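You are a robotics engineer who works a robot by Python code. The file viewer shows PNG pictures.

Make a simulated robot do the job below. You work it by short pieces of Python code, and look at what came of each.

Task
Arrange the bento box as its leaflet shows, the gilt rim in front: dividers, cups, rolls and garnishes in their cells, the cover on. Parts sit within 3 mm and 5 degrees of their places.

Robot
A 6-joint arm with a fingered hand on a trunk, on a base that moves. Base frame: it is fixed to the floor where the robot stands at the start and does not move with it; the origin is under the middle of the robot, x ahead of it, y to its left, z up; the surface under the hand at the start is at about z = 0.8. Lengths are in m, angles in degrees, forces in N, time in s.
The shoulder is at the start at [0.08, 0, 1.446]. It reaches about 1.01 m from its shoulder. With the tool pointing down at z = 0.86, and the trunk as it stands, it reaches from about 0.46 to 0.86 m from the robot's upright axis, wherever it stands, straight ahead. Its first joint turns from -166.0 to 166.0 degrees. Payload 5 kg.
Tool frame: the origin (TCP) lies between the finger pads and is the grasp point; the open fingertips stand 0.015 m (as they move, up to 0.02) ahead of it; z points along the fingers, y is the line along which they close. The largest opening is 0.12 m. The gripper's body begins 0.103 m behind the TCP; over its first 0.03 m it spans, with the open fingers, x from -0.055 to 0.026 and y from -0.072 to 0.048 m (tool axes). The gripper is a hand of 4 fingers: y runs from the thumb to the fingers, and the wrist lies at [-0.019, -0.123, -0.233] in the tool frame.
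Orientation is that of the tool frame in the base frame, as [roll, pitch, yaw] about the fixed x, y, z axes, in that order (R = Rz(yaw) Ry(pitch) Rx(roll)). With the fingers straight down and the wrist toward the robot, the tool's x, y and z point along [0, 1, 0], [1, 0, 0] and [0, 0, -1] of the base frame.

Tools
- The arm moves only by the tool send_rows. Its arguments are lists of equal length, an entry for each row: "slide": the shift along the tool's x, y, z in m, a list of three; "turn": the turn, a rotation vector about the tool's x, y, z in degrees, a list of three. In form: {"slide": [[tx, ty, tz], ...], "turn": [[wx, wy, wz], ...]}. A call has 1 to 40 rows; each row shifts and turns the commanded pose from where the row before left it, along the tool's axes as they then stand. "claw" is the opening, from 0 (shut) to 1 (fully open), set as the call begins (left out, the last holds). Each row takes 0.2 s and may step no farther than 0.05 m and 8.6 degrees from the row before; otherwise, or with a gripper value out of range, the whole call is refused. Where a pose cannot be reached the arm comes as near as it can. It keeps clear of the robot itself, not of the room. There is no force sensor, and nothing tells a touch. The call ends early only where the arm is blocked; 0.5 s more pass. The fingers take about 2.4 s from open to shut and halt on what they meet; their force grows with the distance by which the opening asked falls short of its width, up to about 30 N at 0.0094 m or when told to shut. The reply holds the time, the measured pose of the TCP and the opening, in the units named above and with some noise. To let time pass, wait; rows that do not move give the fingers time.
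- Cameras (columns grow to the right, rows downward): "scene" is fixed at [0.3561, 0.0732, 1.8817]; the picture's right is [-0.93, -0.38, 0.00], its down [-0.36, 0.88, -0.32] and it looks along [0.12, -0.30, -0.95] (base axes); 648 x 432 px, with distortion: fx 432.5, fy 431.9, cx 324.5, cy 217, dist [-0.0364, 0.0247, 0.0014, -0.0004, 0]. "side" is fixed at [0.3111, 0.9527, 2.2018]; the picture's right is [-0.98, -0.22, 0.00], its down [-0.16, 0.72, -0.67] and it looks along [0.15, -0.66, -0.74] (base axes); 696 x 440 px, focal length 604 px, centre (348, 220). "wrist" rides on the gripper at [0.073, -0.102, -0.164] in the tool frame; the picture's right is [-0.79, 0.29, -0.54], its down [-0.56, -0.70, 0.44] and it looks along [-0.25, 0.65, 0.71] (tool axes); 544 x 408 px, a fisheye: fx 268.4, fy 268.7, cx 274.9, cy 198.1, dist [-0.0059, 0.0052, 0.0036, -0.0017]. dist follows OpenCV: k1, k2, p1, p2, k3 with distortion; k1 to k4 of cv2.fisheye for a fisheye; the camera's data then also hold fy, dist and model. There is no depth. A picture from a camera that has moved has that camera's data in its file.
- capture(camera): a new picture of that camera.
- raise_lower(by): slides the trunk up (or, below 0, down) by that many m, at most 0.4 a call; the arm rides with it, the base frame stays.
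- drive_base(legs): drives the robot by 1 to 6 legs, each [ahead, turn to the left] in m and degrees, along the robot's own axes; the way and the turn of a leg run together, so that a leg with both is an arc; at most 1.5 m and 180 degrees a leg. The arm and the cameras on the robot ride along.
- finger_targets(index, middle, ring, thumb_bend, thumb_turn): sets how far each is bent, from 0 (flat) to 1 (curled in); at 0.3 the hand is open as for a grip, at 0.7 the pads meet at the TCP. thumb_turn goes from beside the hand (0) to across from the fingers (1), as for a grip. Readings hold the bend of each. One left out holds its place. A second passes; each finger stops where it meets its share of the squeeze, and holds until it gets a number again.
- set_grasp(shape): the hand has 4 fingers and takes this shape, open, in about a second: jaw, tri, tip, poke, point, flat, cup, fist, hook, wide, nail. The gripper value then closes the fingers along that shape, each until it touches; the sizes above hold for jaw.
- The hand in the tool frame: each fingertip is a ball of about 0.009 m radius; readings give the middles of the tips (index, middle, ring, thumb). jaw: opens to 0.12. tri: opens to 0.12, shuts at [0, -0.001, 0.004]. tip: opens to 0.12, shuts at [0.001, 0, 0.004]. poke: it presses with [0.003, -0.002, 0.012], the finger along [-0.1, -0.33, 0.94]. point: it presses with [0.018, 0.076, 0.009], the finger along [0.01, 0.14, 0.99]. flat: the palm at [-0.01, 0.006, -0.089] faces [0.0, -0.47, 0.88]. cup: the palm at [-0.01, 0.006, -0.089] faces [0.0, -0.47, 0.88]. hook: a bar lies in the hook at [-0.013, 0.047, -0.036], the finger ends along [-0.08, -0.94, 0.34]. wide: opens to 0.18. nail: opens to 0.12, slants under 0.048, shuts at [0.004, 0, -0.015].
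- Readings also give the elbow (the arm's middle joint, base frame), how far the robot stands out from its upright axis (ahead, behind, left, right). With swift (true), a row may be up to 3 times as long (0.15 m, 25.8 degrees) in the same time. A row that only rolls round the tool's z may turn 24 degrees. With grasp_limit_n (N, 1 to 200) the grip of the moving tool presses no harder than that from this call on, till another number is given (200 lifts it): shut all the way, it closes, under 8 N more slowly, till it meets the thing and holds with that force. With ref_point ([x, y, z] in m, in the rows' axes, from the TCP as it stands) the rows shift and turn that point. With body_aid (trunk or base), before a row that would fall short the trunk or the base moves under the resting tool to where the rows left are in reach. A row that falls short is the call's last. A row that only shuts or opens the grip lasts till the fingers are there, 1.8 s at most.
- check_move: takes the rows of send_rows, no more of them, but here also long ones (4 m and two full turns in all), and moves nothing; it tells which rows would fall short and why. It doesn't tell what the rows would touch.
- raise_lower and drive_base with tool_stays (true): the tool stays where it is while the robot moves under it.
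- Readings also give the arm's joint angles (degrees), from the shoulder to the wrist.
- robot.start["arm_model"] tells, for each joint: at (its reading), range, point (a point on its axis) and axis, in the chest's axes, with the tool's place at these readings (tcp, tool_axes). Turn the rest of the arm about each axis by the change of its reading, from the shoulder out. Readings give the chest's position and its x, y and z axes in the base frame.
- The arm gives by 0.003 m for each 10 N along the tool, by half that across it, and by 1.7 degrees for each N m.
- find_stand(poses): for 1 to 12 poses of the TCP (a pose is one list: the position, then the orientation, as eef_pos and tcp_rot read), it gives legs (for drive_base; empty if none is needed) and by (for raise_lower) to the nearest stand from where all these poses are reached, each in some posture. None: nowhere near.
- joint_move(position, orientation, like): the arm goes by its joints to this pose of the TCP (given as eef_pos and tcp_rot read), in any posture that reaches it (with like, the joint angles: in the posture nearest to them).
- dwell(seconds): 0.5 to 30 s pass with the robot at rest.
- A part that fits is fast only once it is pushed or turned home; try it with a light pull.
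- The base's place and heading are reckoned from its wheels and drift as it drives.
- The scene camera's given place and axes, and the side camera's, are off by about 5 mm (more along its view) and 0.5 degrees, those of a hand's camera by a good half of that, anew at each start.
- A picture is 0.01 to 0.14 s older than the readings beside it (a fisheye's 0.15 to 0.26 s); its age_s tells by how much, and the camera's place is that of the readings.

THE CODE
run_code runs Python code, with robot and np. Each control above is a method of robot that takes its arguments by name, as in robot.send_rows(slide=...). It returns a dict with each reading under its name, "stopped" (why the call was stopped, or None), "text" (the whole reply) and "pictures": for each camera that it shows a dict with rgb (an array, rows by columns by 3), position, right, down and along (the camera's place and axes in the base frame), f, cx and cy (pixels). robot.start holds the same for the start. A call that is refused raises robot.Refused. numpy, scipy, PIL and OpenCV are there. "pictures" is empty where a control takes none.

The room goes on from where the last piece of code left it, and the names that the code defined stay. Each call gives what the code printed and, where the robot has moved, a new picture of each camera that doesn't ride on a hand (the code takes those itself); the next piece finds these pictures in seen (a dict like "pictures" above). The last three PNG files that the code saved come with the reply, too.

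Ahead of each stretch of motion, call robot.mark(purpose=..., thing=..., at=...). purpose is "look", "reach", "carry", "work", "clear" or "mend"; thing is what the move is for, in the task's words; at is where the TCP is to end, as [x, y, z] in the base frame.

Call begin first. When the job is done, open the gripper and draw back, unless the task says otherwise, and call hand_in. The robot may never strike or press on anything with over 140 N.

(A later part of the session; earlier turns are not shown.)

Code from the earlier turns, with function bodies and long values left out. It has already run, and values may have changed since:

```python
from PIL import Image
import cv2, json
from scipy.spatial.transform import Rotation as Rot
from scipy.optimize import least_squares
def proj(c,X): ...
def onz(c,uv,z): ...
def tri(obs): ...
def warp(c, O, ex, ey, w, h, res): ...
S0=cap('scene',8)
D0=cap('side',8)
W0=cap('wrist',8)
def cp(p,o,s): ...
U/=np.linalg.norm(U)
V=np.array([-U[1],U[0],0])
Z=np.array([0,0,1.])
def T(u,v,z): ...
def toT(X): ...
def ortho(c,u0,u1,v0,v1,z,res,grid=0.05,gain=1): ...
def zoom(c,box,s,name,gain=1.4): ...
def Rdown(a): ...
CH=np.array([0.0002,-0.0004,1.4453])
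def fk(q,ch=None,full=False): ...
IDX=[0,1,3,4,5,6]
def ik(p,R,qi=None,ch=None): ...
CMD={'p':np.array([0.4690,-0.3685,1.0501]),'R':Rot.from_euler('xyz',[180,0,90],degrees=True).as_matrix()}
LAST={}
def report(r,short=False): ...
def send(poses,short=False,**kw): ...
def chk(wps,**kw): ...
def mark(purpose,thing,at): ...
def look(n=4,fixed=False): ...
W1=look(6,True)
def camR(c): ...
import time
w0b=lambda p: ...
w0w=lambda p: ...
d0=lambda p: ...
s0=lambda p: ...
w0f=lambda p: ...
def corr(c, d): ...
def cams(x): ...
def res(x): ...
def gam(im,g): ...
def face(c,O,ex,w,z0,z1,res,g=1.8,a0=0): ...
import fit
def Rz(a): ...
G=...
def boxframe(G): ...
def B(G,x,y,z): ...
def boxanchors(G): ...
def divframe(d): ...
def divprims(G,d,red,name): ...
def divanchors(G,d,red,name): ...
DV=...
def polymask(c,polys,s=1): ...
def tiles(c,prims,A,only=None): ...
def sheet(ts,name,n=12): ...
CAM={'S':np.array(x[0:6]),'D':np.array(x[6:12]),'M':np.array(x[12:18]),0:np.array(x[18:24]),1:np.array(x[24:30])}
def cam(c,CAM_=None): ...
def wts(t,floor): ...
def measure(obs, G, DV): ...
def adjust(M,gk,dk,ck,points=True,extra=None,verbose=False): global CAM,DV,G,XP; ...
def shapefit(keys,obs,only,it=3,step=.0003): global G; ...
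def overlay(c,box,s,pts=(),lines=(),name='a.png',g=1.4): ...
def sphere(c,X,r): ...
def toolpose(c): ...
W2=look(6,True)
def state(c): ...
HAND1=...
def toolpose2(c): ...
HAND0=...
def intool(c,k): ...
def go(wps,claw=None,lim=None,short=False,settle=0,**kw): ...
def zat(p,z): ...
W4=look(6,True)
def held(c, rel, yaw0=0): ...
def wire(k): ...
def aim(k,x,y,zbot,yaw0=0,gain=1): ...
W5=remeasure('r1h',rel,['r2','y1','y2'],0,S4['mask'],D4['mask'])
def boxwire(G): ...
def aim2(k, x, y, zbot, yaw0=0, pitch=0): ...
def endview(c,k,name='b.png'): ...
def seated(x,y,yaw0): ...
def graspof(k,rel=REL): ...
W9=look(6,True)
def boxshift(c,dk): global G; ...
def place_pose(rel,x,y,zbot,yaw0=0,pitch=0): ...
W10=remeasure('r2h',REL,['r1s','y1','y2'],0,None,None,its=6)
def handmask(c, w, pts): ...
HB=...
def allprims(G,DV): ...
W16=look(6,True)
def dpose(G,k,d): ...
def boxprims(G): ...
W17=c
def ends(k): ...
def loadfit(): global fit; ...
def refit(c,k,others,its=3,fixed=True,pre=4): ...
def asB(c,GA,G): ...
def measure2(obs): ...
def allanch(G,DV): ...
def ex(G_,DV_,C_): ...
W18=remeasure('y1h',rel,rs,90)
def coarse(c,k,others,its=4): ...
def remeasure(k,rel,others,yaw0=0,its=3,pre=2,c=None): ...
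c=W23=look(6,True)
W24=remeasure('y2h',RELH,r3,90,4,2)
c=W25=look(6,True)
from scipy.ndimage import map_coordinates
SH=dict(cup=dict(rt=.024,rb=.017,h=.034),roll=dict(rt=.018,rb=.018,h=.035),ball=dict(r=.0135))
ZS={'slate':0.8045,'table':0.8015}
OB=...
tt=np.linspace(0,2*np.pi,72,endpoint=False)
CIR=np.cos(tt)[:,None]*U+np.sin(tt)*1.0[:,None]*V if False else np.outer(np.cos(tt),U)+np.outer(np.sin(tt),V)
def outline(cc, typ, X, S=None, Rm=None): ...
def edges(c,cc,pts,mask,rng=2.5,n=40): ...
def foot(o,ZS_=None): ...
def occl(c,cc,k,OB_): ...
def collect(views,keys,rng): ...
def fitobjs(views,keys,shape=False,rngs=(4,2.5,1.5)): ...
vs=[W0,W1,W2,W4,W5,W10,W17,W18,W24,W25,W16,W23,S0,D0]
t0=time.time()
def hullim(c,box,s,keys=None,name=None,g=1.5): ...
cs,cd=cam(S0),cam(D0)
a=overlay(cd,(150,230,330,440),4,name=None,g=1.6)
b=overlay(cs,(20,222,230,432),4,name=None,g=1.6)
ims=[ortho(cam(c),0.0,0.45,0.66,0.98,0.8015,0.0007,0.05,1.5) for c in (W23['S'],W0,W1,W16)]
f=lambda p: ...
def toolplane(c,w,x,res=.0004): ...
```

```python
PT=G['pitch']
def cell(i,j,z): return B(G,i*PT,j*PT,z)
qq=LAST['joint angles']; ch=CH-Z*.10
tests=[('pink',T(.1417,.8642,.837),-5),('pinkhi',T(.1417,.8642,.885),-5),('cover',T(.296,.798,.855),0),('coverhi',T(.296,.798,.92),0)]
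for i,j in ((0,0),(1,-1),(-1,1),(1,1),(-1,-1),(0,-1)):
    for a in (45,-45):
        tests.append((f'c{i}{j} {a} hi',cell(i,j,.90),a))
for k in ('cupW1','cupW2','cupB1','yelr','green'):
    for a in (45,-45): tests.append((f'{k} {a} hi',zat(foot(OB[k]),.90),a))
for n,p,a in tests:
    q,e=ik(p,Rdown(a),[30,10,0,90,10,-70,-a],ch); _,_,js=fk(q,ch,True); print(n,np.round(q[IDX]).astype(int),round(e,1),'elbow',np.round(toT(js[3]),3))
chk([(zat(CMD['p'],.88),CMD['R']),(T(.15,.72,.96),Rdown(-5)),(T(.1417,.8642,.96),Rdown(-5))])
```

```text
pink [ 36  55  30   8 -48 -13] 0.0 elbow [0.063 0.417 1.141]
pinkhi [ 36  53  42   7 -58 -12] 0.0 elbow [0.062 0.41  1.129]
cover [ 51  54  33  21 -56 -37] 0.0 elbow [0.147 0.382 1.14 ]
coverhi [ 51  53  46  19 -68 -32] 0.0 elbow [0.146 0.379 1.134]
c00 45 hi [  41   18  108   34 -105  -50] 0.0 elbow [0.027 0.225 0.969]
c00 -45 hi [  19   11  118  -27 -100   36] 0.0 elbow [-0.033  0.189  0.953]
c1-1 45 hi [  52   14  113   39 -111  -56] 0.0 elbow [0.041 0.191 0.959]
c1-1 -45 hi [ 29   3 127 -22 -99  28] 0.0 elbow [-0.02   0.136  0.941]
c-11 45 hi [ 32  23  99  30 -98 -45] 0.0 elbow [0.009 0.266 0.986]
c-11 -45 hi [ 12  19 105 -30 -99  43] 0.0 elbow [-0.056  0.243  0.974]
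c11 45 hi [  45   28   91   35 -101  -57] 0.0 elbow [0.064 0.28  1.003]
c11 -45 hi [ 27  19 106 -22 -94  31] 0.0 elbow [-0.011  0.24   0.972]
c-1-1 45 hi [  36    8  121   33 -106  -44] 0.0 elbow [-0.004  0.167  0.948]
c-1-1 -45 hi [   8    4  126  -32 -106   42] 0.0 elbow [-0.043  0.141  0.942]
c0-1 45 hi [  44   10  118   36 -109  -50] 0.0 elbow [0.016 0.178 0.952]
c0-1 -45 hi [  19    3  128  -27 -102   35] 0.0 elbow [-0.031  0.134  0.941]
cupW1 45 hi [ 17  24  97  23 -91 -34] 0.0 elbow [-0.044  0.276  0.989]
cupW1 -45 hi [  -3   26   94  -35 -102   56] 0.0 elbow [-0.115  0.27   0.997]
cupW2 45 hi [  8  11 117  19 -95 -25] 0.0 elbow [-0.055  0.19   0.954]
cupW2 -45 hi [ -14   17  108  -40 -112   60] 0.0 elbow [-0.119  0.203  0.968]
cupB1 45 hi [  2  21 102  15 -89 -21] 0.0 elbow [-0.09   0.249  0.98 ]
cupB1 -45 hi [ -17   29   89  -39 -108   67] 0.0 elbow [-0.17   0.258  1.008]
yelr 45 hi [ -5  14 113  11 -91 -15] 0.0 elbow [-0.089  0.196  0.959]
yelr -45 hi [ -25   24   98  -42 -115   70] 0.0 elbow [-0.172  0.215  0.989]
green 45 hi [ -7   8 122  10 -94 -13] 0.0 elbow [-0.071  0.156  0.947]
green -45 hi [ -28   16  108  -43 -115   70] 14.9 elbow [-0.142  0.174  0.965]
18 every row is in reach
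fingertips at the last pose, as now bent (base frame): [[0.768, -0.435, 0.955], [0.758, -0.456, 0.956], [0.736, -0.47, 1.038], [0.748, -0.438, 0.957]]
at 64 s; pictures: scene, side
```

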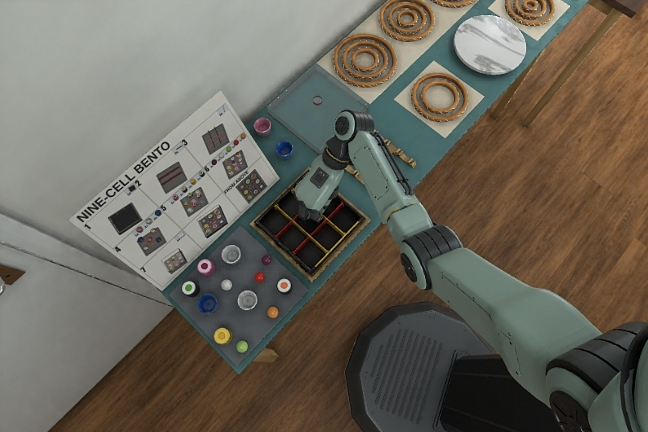

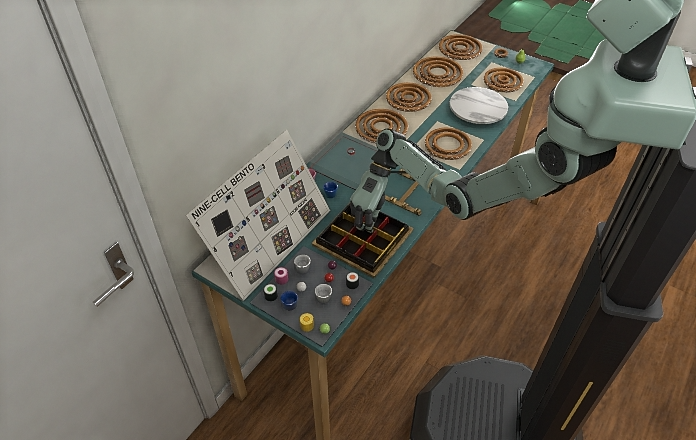

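```python
mark('clear','second yellow divider',zat(CMD['p'],0.885))
r=send([(CMD['p'],CMD['R'])],True,claw=0.09)
r=go([(zat(CMD['p'],0.885),CMD['R'])],vmax=.03,acc=.014,short=True)
mark('reach','pink cup',T(.1417,.8652,.8365))
r=robot.set_grasp(shape='tip'); report(r)
r=go([(T(.15,.72,.955),Rdown(-5)),(T(.1417,.855,.955),Rdown(-5))],claw=0.47,vmax=.045,acc=.014,blend=.05)
r=robot.raise_lower(by=-0.09); CMD['p']=CMD['p']-Z*.09; report(r)
c=W29=look(6,True); zoom(c,(60,0,460,340),3.4,'w.png',1.4); state(c)
```

```text
t 66.0 stop None | T [0.0615 0.5783 0.8277] err(mm) [-0.3 -1.2  0.5] rot err [0.21 0.04 0.07] gap 0.0102 chest z 1.4452
t 67.1 stop None | T [0.062  0.5795 0.886 ] err(mm) [0.2 0.  1. ] rot err [ 0.31 -0.06 -0.03] gap 0.0103 chest z 1.4452
t 68.0 stop None | T [0.062  0.5796 0.8856] err(mm) [0.2 0.1 0.6] rot err [0.21 0.04 0.07] gap 0.1156 chest z 1.4452
   tips [[0.0008, 0.0685, 0.0039], [-0.0126, -0.0048, -0.0517], [-0.0331, -0.008, -0.0659], [-0.0005, -0.0693, 0.0028]] q [45.1, 29.1, 0.0, 67.0, 40.9, -110.2, -103.3]
t 72.0 stop None | T [0.1443 0.8549 0.9545] err(mm) [ 2.6 -0.1 -0.5] rot err [-0.38  0.23 -0.25] gap 0.0554 chest z 1.4452
   tips [[-0.0002, 0.0368, 0.0051], [-0.0118, -0.0036, -0.0551], [-0.0329, -0.0076, -0.0648], [0.0003, -0.0382, 0.0037]] q [36.4, 51.0, 0.0, 40.3, 7.5, -55.3, -12.4]
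t 73.6 stop None | T [0.1441 0.8552 0.8667] err(mm) [2.4 0.2 1.7] rot err [ 0.01  0.1  -0.15] gap 0.0554 chest z 1.3567
   tips [[-0.0002, 0.0368, 0.0051], [-0.0118, -0.0036, -0.0551], [-0.0329, -0.0076, -0.0648], [0.0003, -0.0382, 0.0037]] q [36.4, 50.8, 0.0, 40.8, 7.6, -55.3, -12.5]
cam-based T [0.1432 0.8547 0.8657] err [ 1.5 -0.3  0.7] rot err [-0.01  0.06 -0.29]
at 74 s; pictures: scene, side, w.png
```

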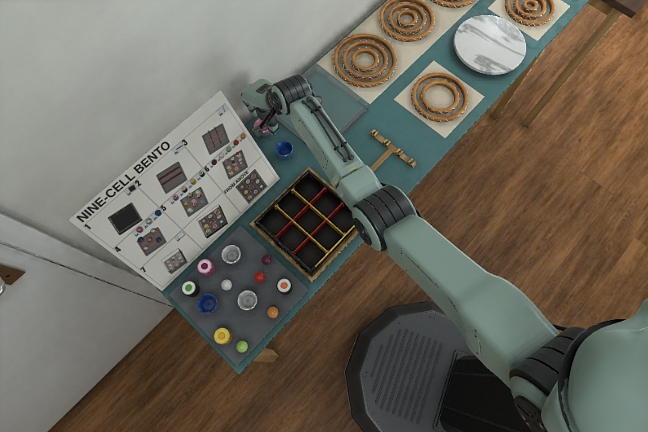

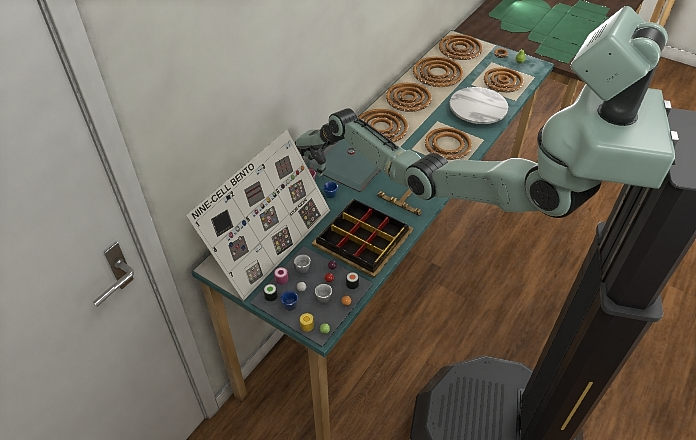

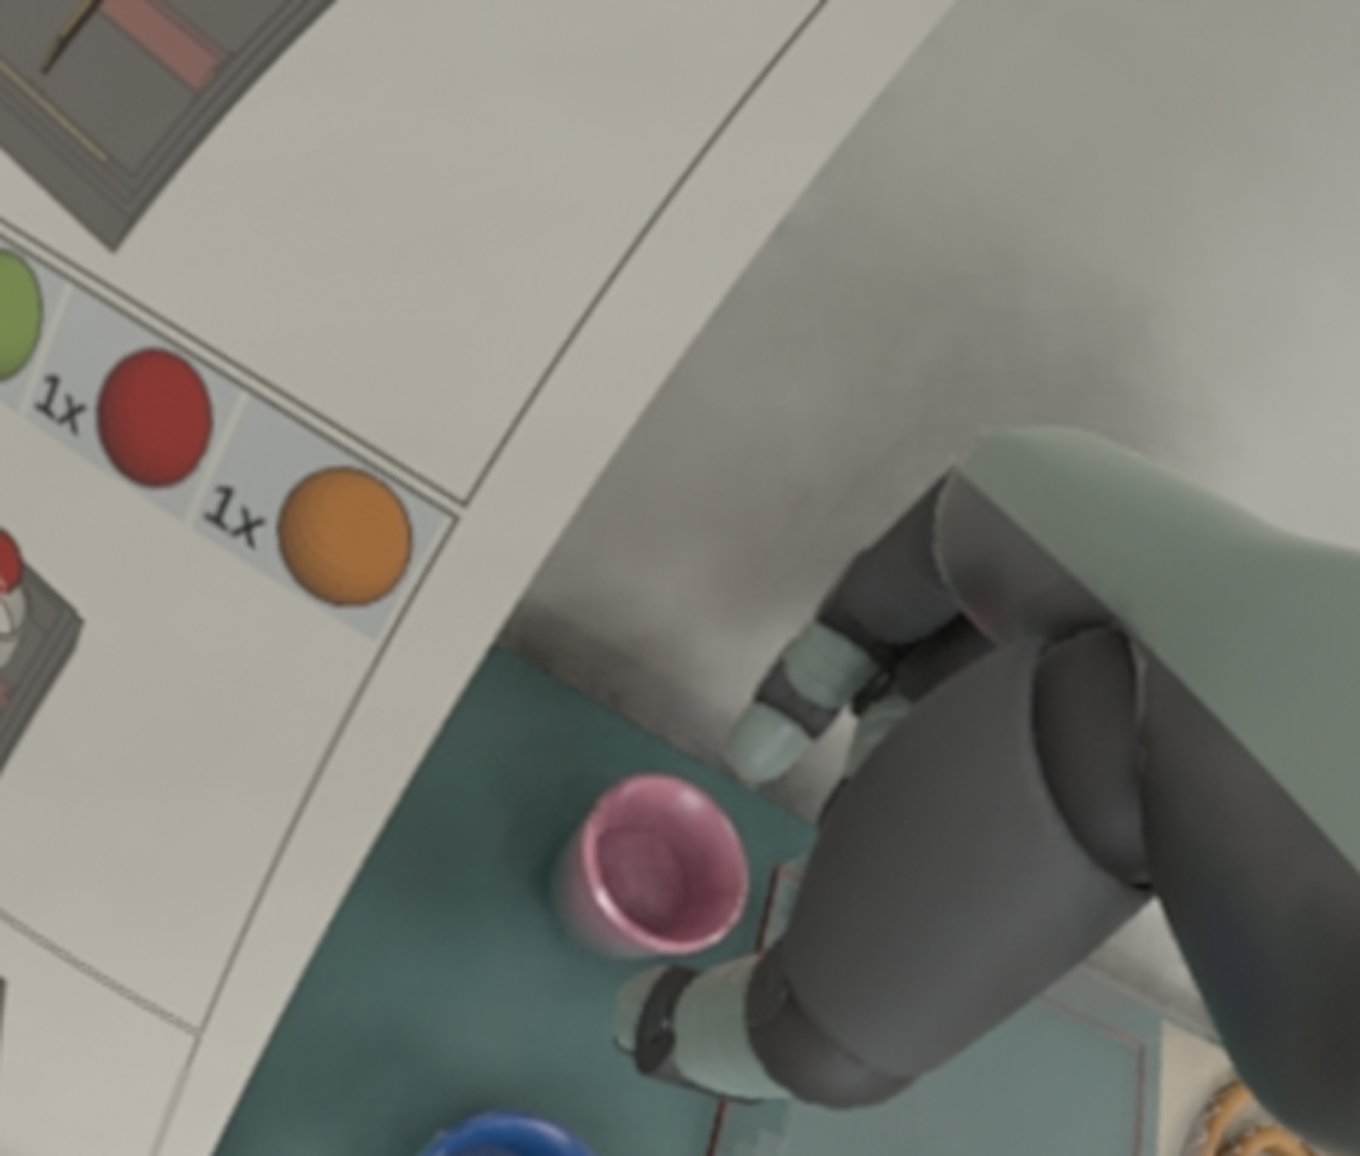

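```python
HANDT=[(235,300),(240,282),(280,277),(296,245),(300,232),(270,232),(270,215),(300,175),(345,122),(544,190),(544,408),(470,360),(400,264),(335,318),(310,328),(270,326),(245,318)]
def see(k,n=4,poly=None,rngs=(5,2.5,1.5),show=None):
    c=look(n,True); c['mask']=polymask(c,[HANDT if poly is None else poly]); old=foot(OB[k]); fitobjs([c],[k],False,rngs)
    p,R=toolpose2(c); print(k,'moved by',np.round(toT(foot(OB[k])-old)*1000,1),'tool-cmd',np.round(toT(p-CMD['p'])*1000,1))
    if show: hullim(c,(170,190,370,350),4,[k],show)
    return c
c=W29; c['mask']=polymask(c,[HANDT]); old=foot(OB['cupP']); fitobjs([c],['cupP'],False,(5,2.5,1.5)); print(toT(foot(OB['cupP'])-old)); p2,R2=toolpose2(c); print(toT(p2-CMD['p']))
hullim(c,(170,190,370,350),4,['cupP'],'a.png')
def grasp_at(k,c,depth,R,ty=-0.0007,tz=0.0044):
    o=OB[k]; S=SH[o[0]]; top=foot(o)+Z*(2*S['r'] if o[0]=='ball' else S['h']); p2,_=toolpose2(c)
    off=(CMD['p']-p2)*[1,1,0.5]
    return top-Z*depth-R@np.array([0,ty,tz])+off
pg=grasp_at('cupP',c,0.0055,CMD['R']); print(toT(pg))
r=go([(zat(pg,0.856),CMD['R']),(pg,CMD['R'])],vmax=.012,acc=.006,blend=.006,settle=0)
c=W30=look(4); hullim(c,(170,150,370,350),4,['cupP'],'b.png');
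```

```text
median resid px 0.22 n 35
[0.0016 0.0007 0.    ]
[ 0.0015 -0.0003  0.0007]
[0.1419 0.8659 0.836 ]
t 74.9 stop None | T [0.1429 0.8663 0.8356] err(mm) [ 1.1  0.4 -0.4] rot err [-0.09  0.11 -0.15] gap 0.0554 chest z 1.3548
   tips [[-0.0002, 0.0368, 0.0051], [-0.0118, -0.0036, -0.0551], [-0.0329, -0.0076, -0.0648], [0.0003, -0.0382, 0.0037]] q [36.2, 57.9, 0.0, 21.3, 9.0, -43.0, -14.6]
at 75 s; pictures: scene, side, a.png, b.png
```

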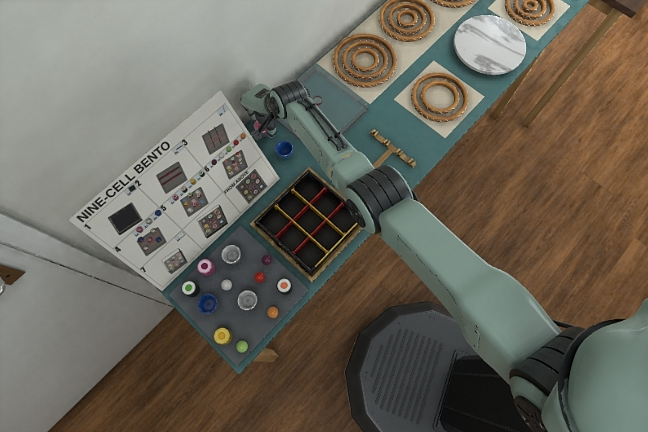

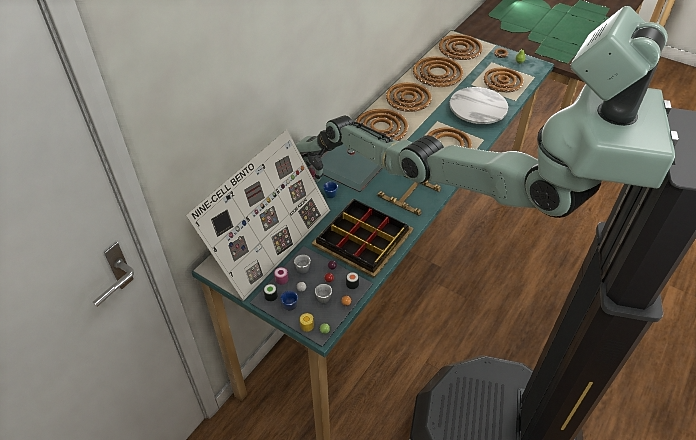

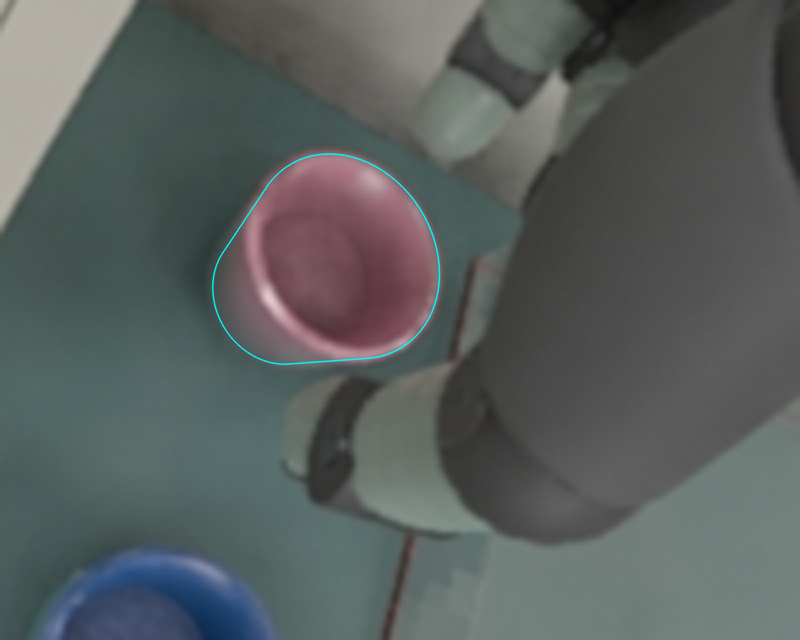

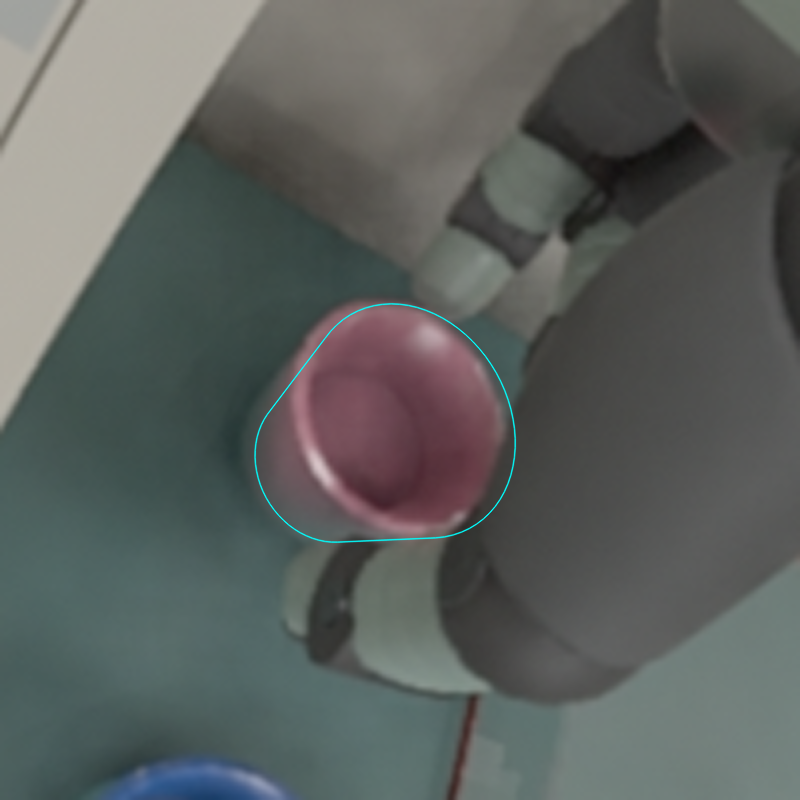

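```python
def intool_obj(c,k):
    p,R=toolpose2(c); o=OB[k]; S=SH[o[0]]; return R.T@(foot(o)+Z*(S['r'] if o[0]=='ball' else S['h'])-p)
c=W30; c['mask']=polymask(c,[HANDT]); fitobjs([c],['cupP'],False,(5,2.5,1.5)); print(OB['cupP'],intool_obj(c,'cupP')); state(c); print(toT(toolpose2(c)[0]))
c2=look(4); c2['mask']=c['mask']; print(np.abs(c2['rgb']-c['rgb']).mean(),c2['position']-c['position'])
p,R=toolpose2(c); tips=[p+R@np.array(t) for t in LAST['fingertips']]; cc=cam(c)
overlay(cc,(220,190,320,330),6,tips,[sphere(cc,t,.009) for t in (tips[0],tips[3])],'a.png');
```

```text
median resid px 0.14 n 20
['cup', np.float64(0.14041944929306313), np.float64(0.863949816486822), 'table'] [ 0.002  -0.0018 -0.0022]
cam-based T [0.1426 0.8656 0.8352] err [ 0.7 -0.3 -0.8] rot err [-0.16  0.05 -0.31]
[0.1426 0.8656 0.8352]
0.9870598898260284 [0. 0. 0.]
at 75 s; pictures: a.png
```

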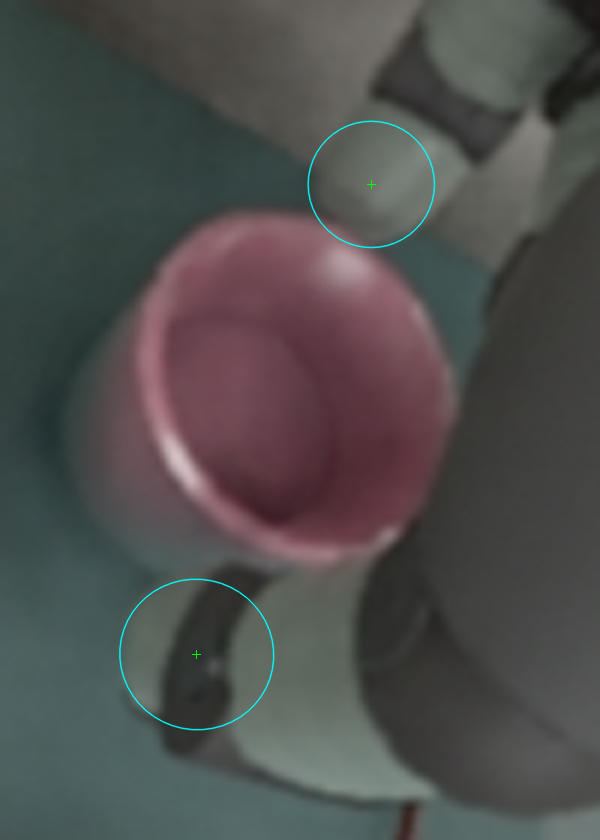

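```python
p=CMD['p']+T(-0.0013,-0.0004,0)
r=send([(p,CMD['R']),(p,CMD['R']),(p,CMD['R'])],claw=0.0,grasp_limit_n=6)
c=W32=look(4); zoom(c,(200,170,340,330),5,'a.png')
```

```text
t 76.0 stop None | T [0.1418 0.8636 0.8353] err(mm) [ 1.3 -1.9 -0.7] rot err [-0.09  0.11 -0.15] gap 0.0408 chest z 1.3548
   tips [[-0.0001, 0.0289, 0.0055], [-0.0121, -0.0035, -0.0558], [-0.034, -0.0079, -0.0663], [0.0005, -0.0318, 0.0044]] q [36.1, 56.8, 0.0, 23.3, 8.7, -44.0, -14.2]
at 76 s; pictures: scene, side, a.png
```

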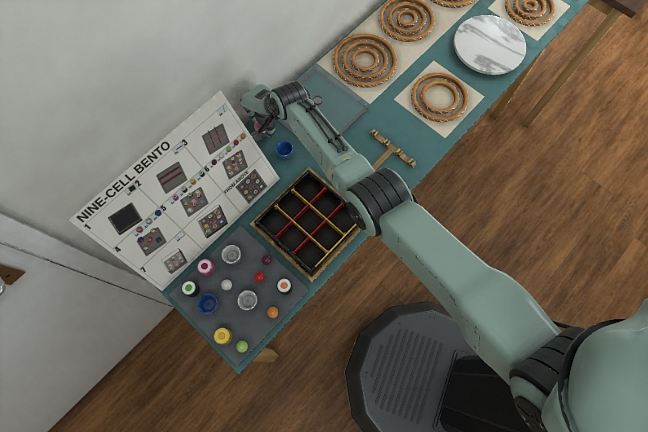

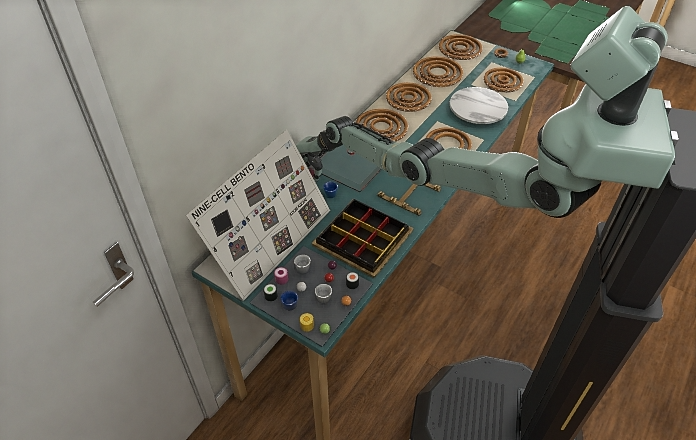

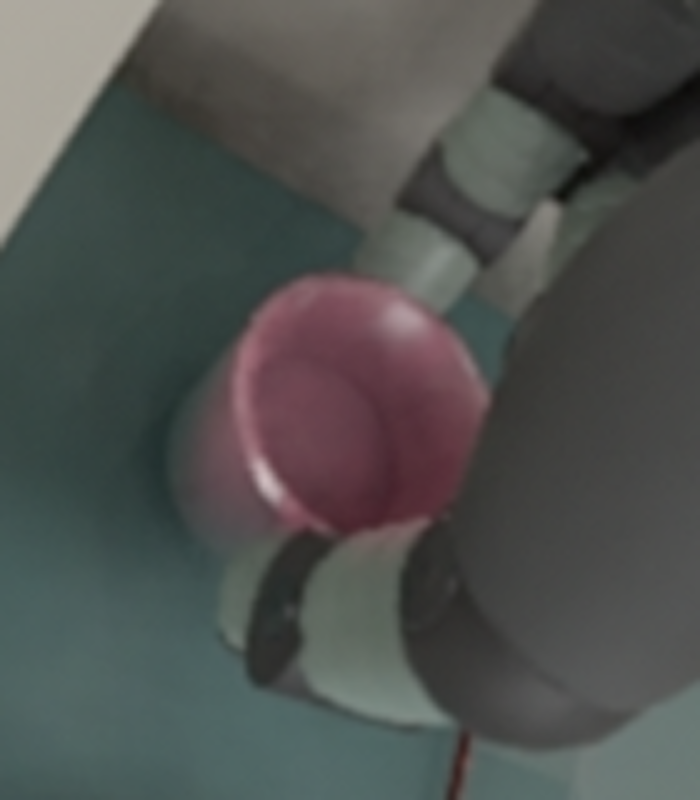

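```python
ALLS=['r1s','r2s','y1s','y2s']
HANDC=[(240,290),(246,277),(262,274),(283,272),(296,250),(297,234),(285,231),(270,222),(272,212),(300,175),(345,122),(544,190),(544,408),(470,360),(400,264),(335,312),(312,323),(270,317),(247,308)]
def localize(c,its=3,fixed=True):
    m=c['mask'].copy(); obs=[]
    def hide(cx,m):
        cc=cam(cx)
        for k,o in OB.items():
            X=foot(o)
            if np.linalg.norm((X-B(G,0,0,0))[:2])<.14:
                pts=outline(cc,o[0],X)
                if np.abs(pts).max()<3000: cv2.fillConvexPoly(m,np.round(cv2.convexHull(pts.astype(np.float32))).astype(np.int32),0)
        return cv2.erode(m,np.ones((3,3)))
    obs=[({**c,'mask':hide(c,m)},ALLS,['rib','gilt']+ALLS)]
    if fixed:
        for key in 'SD': c[key]['mask']=handmask(c[key],c,HB2); obs.append(({**c[key],'mask':hide(c[key],c[key]['mask'].copy())},ALLS,['ribT','gilt']+[a+'|e' for a in ALLS]))
    for it in range(its):
        M=measure(obs,G,DV); s=adjust(M,['bu','bv','bth'] if fixed else [],[],[c['id']],points=False)
    print('box',[round(float(G[q]),4) for q in ('bu','bv','bth')],'cam',np.round(CAM[c['id']],1),'rms',round(float(np.sqrt(np.mean(s.fun**2))),2),len(M[0][1]))
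HB2=[((0,.03,.004),(.005,.05,-.03),.012),((0,-.031,.003),(0,-.05,-.03),.013)]+HB[3:]
def inbox(X): Rb,tb=boxframe(G); return Rb.T@(X-tb)
def fitheld(c,k,rel,show='a.png',zs=.0007,ts=2.5,fixed=True):
    # rel: middle of the top (ball: centre) in the tool frame
    typ=OB[k][0]; S=SH[typ]; h=S['r'] if typ=='ball' else S['h']; p,R=toolpose2(c); top0=p+R@rel; x=np.zeros(5)
    def pose(x):
        Rm=Rot.from_rotvec(x[3]*U+x[4]*V,degrees=True).as_matrix() if typ!='ball' else np.eye(3); top=top0+T(*x[:3])*.001
        return top-Rm@Z*h,Rm
    vs=[c]+([c['S'],c['D']] if fixed else [])
    for rng in (4,2.5,1.5):
        X,Rm=pose(x); E=[]
        for v in vs:
            cc=cam(v); m=v['mask'].copy(); O={**OB,k:[typ,*toT(X)]}; m=m*occl({**v,'mask':m},cc,k,O)
            pts=outline(cc,typ,X,None,Rm); N,hh=edges(v,cc,pts,m,rng if v is c else min(rng,2))
            if len(hh)>=4: E.append((cc,N,hh,1 if v is c else .6))
        def f(x):
            X,Rm=pose(x); return np.concatenate([[x[0]/3,x[1]/3,x[2]/(zs*1000)*3,x[3]/ts*2,x[4]/ts*2]]+[((outline(cc,typ,X,None,Rm)@N.T).max(0)-hh)*w/.4 for cc,N,hh,w in E])
        s=least_squares(f,x,loss='cauchy',f_scale=1.5); x=s.x
    X,Rm=pose(x); OB[k]=[typ,*toT(X)]
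    print(k,'foot in box (mm)',np.round(inbox(X)*1000,1),'tilt',np.round(x[3:],1),'top in tool',np.round(R.T@(X+Rm@Z*h-p)*1000,1),'n',[len(e[2]) for e in E],'res',round(float(np.median(np.abs(s.fun)))*.4,2))
    if show:
        ims=[]
        for v in vs:
            cc=cam(v); q=np.round(proj(cc,X+Z*h*.6)).astype(int); w=60 if v is c else 24; sc_=4 if v is c else 10; bx=(q[0]-w,q[1]-w,q[0]+w,q[1]+w); im=overlay(cc,bx,sc_,name=None,g=1.6)
            hl=cv2.convexHull(outline(cc,typ,X,None,Rm).astype(np.float32))[:,0]; cv2.polylines(im,[np.round(((hl-bx[:2]+.5)*sc_-.5)*16).astype(np.int32)],True,(0,255,255),1,cv2.LINE_AA,4); ims.append(im)
        Image.fromarray(np.hstack(ims)).save(show)
    return X,Rm
relP=np.array([0.0005,-0.0014,-0.002])
def setpose(k,i,j,rel,yaw,gap):
    S=SH[OB[k][0]]; R=Rdown(yaw+G['bth']); return cell(i,j,G['zd']+S['h']+gap)-R@rel,R
ph,Rh=setpose('cupP',0,0,relP,45,0.008)
mark('carry','pink cup',ph-Z*.008)
r=go([(zat(CMD['p'],0.895)-V*.004,CMD['R']),(T(.13,.75,.897),Rdown(0)),(zat(ph,.897),Rh),(ph,Rh)],vmax=.04,acc=.012,blend=.03,settle=1)
c=W33=look(6,True); c['mask']=polymask(c,[HANDC]); OB['cupP']=['cup',*toT(cell(0,0,G['zd']+.008))]; localize(c); X,Rm=fitheld(c,'cupP',relP)
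```

```text
t 79.2 stop None | T [0.03   0.5823 0.8532] err(mm) [0.5 1.2 1.6] rot err [-0.07  0.07 -0.16] gap 0.0368 chest z 1.3548
   tips [[0.0011, 0.0296, 0.0055], [-0.0119, -0.0029, -0.0689], [-0.0328, -0.0062, -0.0765], [0.0005, -0.0299, 0.0035]] q [41.2, 14.5, 0.0, 101.5, 33.3, -96.7, -54.8]
Traceback (most recent call last):
  File "code69", line 18, in localize
    M=measure(obs,G,DV); s=adjust(M,['bu','bv','bth'] if fixed else [],[],[c['id']],points=False)
  File "code14", line 17, in measure
    dv={k:DV[k] for k in dk}; ts=tiles(cam(c),allprims(G,dv),allanch(G,dv),only)
                                              ~~~~~~~~^^^^^^
  File "code34", line 8, in allprims
    def allprims(G,DV): return boxprims(G)+sum([divprims(G,dpose(G,k,d),k[0]=='r',k) for k,d in DV.items()],[])
                               ~~~~~~~~^^^
  File "code42", line 12, in boxprims
    P=old(G); R,t=boxframe(G); hi=G['hi']; P[1]=fit.cbox(np.array([-hi,-hi,0.803]),np.array([hi,hi,G['zd']]),R,t,'floor'); P[0]=fit.cbox(np.array([-G['hb'],-G['hb'],0.801]),np.array([G['hb'],G['hb'],G['zd']-.001]),R,t,'board'); return P
TypeError: 'numpy.ndarray' object is not callable
at 79 s; pictures: scene, side
```

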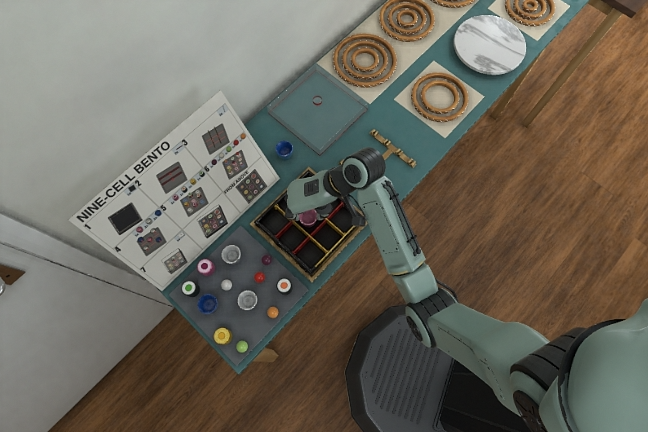

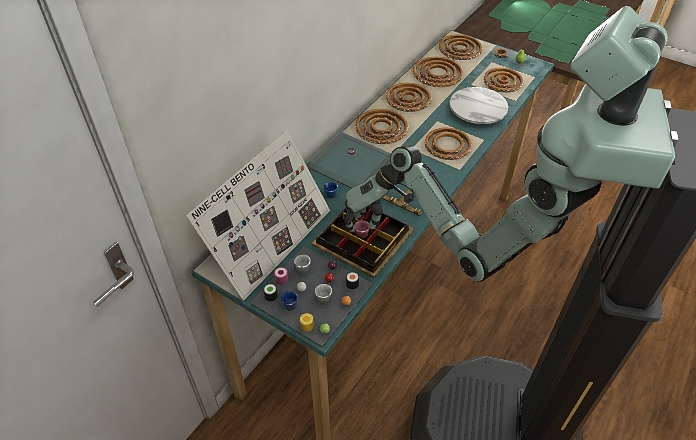

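```python
def boxprims(G):
    R,t=boxframe(G); P=[]; hi,tw,zt=G['hi'],G['tw'],G['zt']; A=np.array
    P.append(fit.cbox(A([-G['hb'],-G['hb'],0.801]),A([G['hb'],G['hb'],G['zd']-.001]),R,t,'board'))
    P.append(fit.cbox(A([-hi,-hi,0.803]),A([hi,hi,G['zd']]),R,t,'floor'))
    for k in range(4):
        Rk=R@Rz(90*k)
        P.append(fit.cbox(A([-hi-tw,hi,0.803]),A([hi+tw,hi+tw,zt]),Rk,t,'wall%d'%k))
        P.append(fit.cbox(A([-G['ho'],hi+tw,0.803]),A([G['ho'],G['ho'],G['zl']]),Rk,t,'ledge%d'%k))
        for s in (-1,1):
            for e in (-1,1):
                a=s*G['pitch']/2+e*G['gap']/2; b=a+e*G['rw']
                P.append(fit.cbox(A([min(a,b),hi-G['rd'],G['zf']]),A([max(a,b),hi,G['zr']]),Rk,t,'rib%d%d'%(k,e),[((-e,0,.6),(a+e*G['rc'],0,G['zr']))]))
    P.append(fit.cbox(A([-G['gl'],-G['gv']-G['gw']/2,zt]),A([G['gl'],-G['gv']+G['gw']/2,zt+.0005]),R,t,'gilt'))
    return P
c=W33; localize(c); X,Rm=fitheld(c,'cupP',relP); zoom(c,(100,120,400,400),3.2,'w.png',1.7)
```

```text
box [0.03, 0.5797, -0.5725] cam [ 1.  -3.4 -5.5  0.4  0.7 -0. ] rms 0.78 45
cupP foot in box (mm) [ -1.5  -0.4 821.3] tilt [-3.2 -0.2] top in tool [-0.2  1.7 -2.1] n [26, 5, 8] res 0.29
at 79 s; pictures: a.png, w.png
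```

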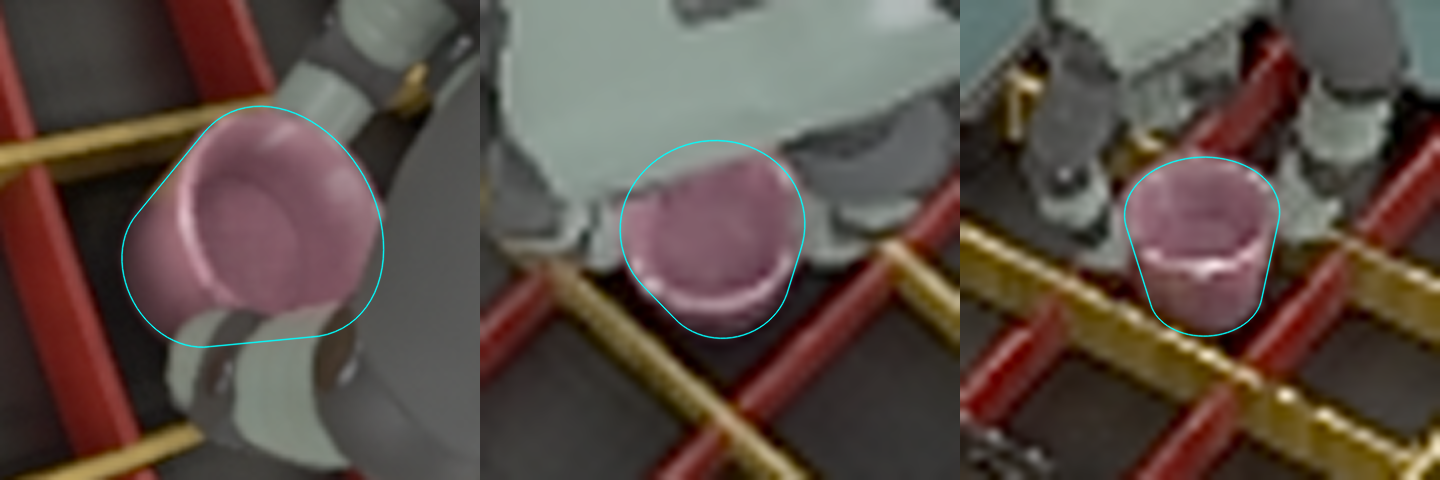

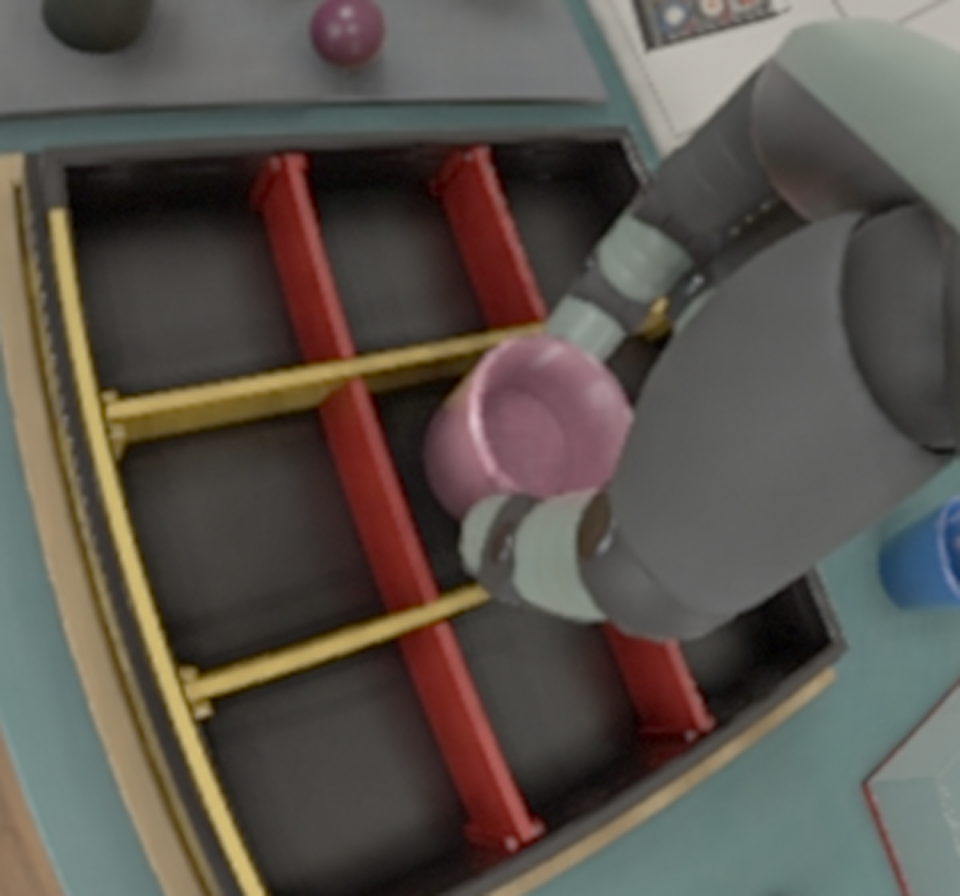

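```python
p=CMD['p']+T(0.0016,-0.0005,-0.0095)
r=go([(p,CMD['R'])],vmax=.004,acc=.003,settle=2,short=True)
c=W34=look(6,True); c['mask']=polymask(c,[HANDC]); OB['cupP']=['cup',*toT(cell(0,0,G['zd']))]; localize(c); X,Rm=fitheld(c,'cupP',np.array([0,0.001,-0.002]))
```

```text
t 80.6 stop None | T [0.0318 0.5813 0.8431] err(mm) [0.7 0.7 1. ] rot err [-0.07  0.07 -0.16] gap 0.0367 chest z 1.3548
box [0.0305, 0.5797, -0.564] cam [-0.3  0.2  1.8  0.3  1.1 -0.4] rms 0.88 45
cupP foot in box (mm) [ -0.1   0.6 809.1] tilt [-1.5 -0.1] top in tool [ 0.2  0.9 -2.2] n [24, 4, 8] res 0.36
at 81 s; pictures: scene, side, a.png
```

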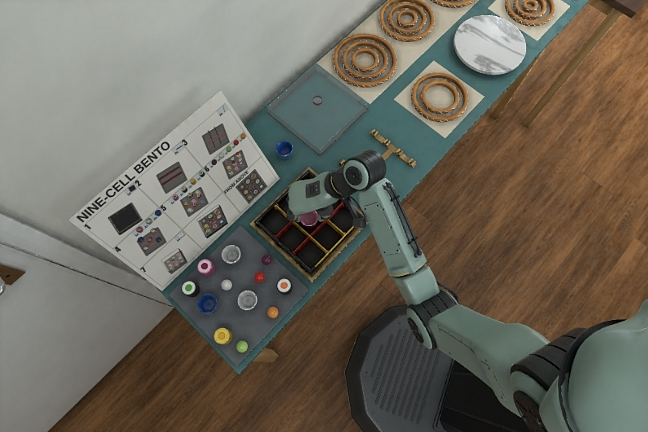

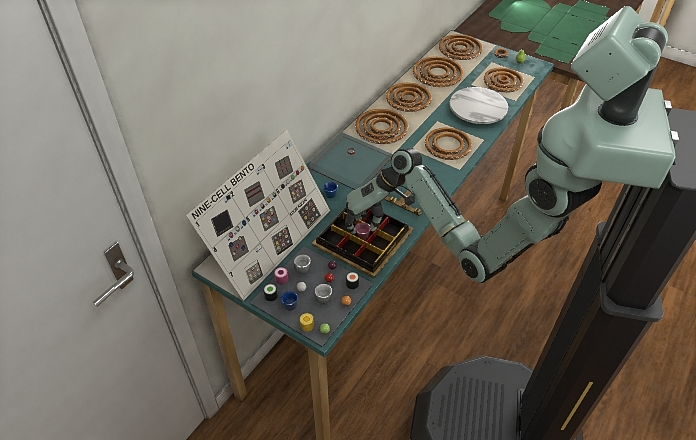

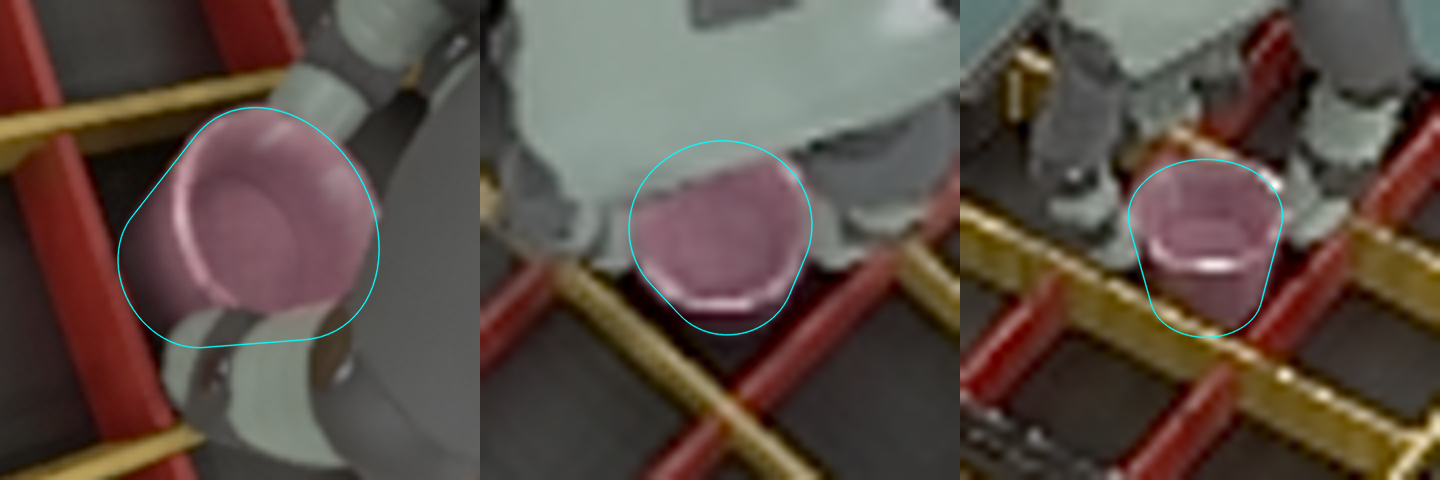

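```python
OB['cupP']=['cup',*toT(cell(0,0,G['zd']))]
def release_and_reach(thing,claw1,nxt,nthing,yaw,claw2,zc=0.885,zh=0.022,via=()):
    mark('clear',thing,zat(CMD['p'],zc))
    send([(CMD['p'],CMD['R'])],True,claw=claw1)
    o=OB[nxt]; S=SH[o[0]]; top=foot(o)+Z*(2*S['r'] if o[0]=='ball' else S['h']); R=Rdown(yaw); ph=top+Z*zh
    mark('reach',nthing,top)
    p0,R0=CMD['p'].copy(),CMD['R'].copy()
    go([(p0+Z*.02,R0),(zat(p0,zc),R0)]+list(via)+[(zat(ph,zc),R),(ph,R)],claw=claw2,vmax=.045,acc=.012,blend=.02,settle=2,short=True)
release_and_reach('pink cup',0.39,'cupB2','blue cup',10,0.47)
c=W35=see('cupB2',show='a.png')
def checkbox(c,keys,name='b.png'):
    for key in 'SD': c[key]['mask']=handmask(c[key],c,HB2)
    for k in keys: OB[k][3]=G['zd']
    fitobjs([c['S'],c['D']],keys,False,(2,1.5))
    print({k:np.round(inbox(foot(OB[k]))[:2]*1000,1).tolist() for k in keys})
    if name: Image.fromarray(np.hstack([hullim(c['S'],(245,160,375,290),5.5,keys),hullim(c['D'],(300,175,430,305),5.5,keys)])).save(name)
checkbox(c,['cupP'])
```

```text
t 82.1 stop None | T [0.0295 0.5808 0.8441] err(mm) [-1.6  0.2  2. ] rot err [ 0.    0.14 -0.16] gap 0.047 chest z 1.3549
t 84.7 stop None | T [0.134  0.7681 0.8605] err(mm) [ 2.8 -0.6  1.1] rot err [-0.02  0.1  -0.25] gap 0.0581 chest z 1.3536
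median resid px 0.37 n 30
cupB2 moved by [ 0.  -0.4  0. ] tool-cmd [1.2 0.3 0.5]
median resid px 0.17 n 38
{'cupP': [0.4, 1.6]}
at 85 s; pictures: scene, side, a.png, b.png
```

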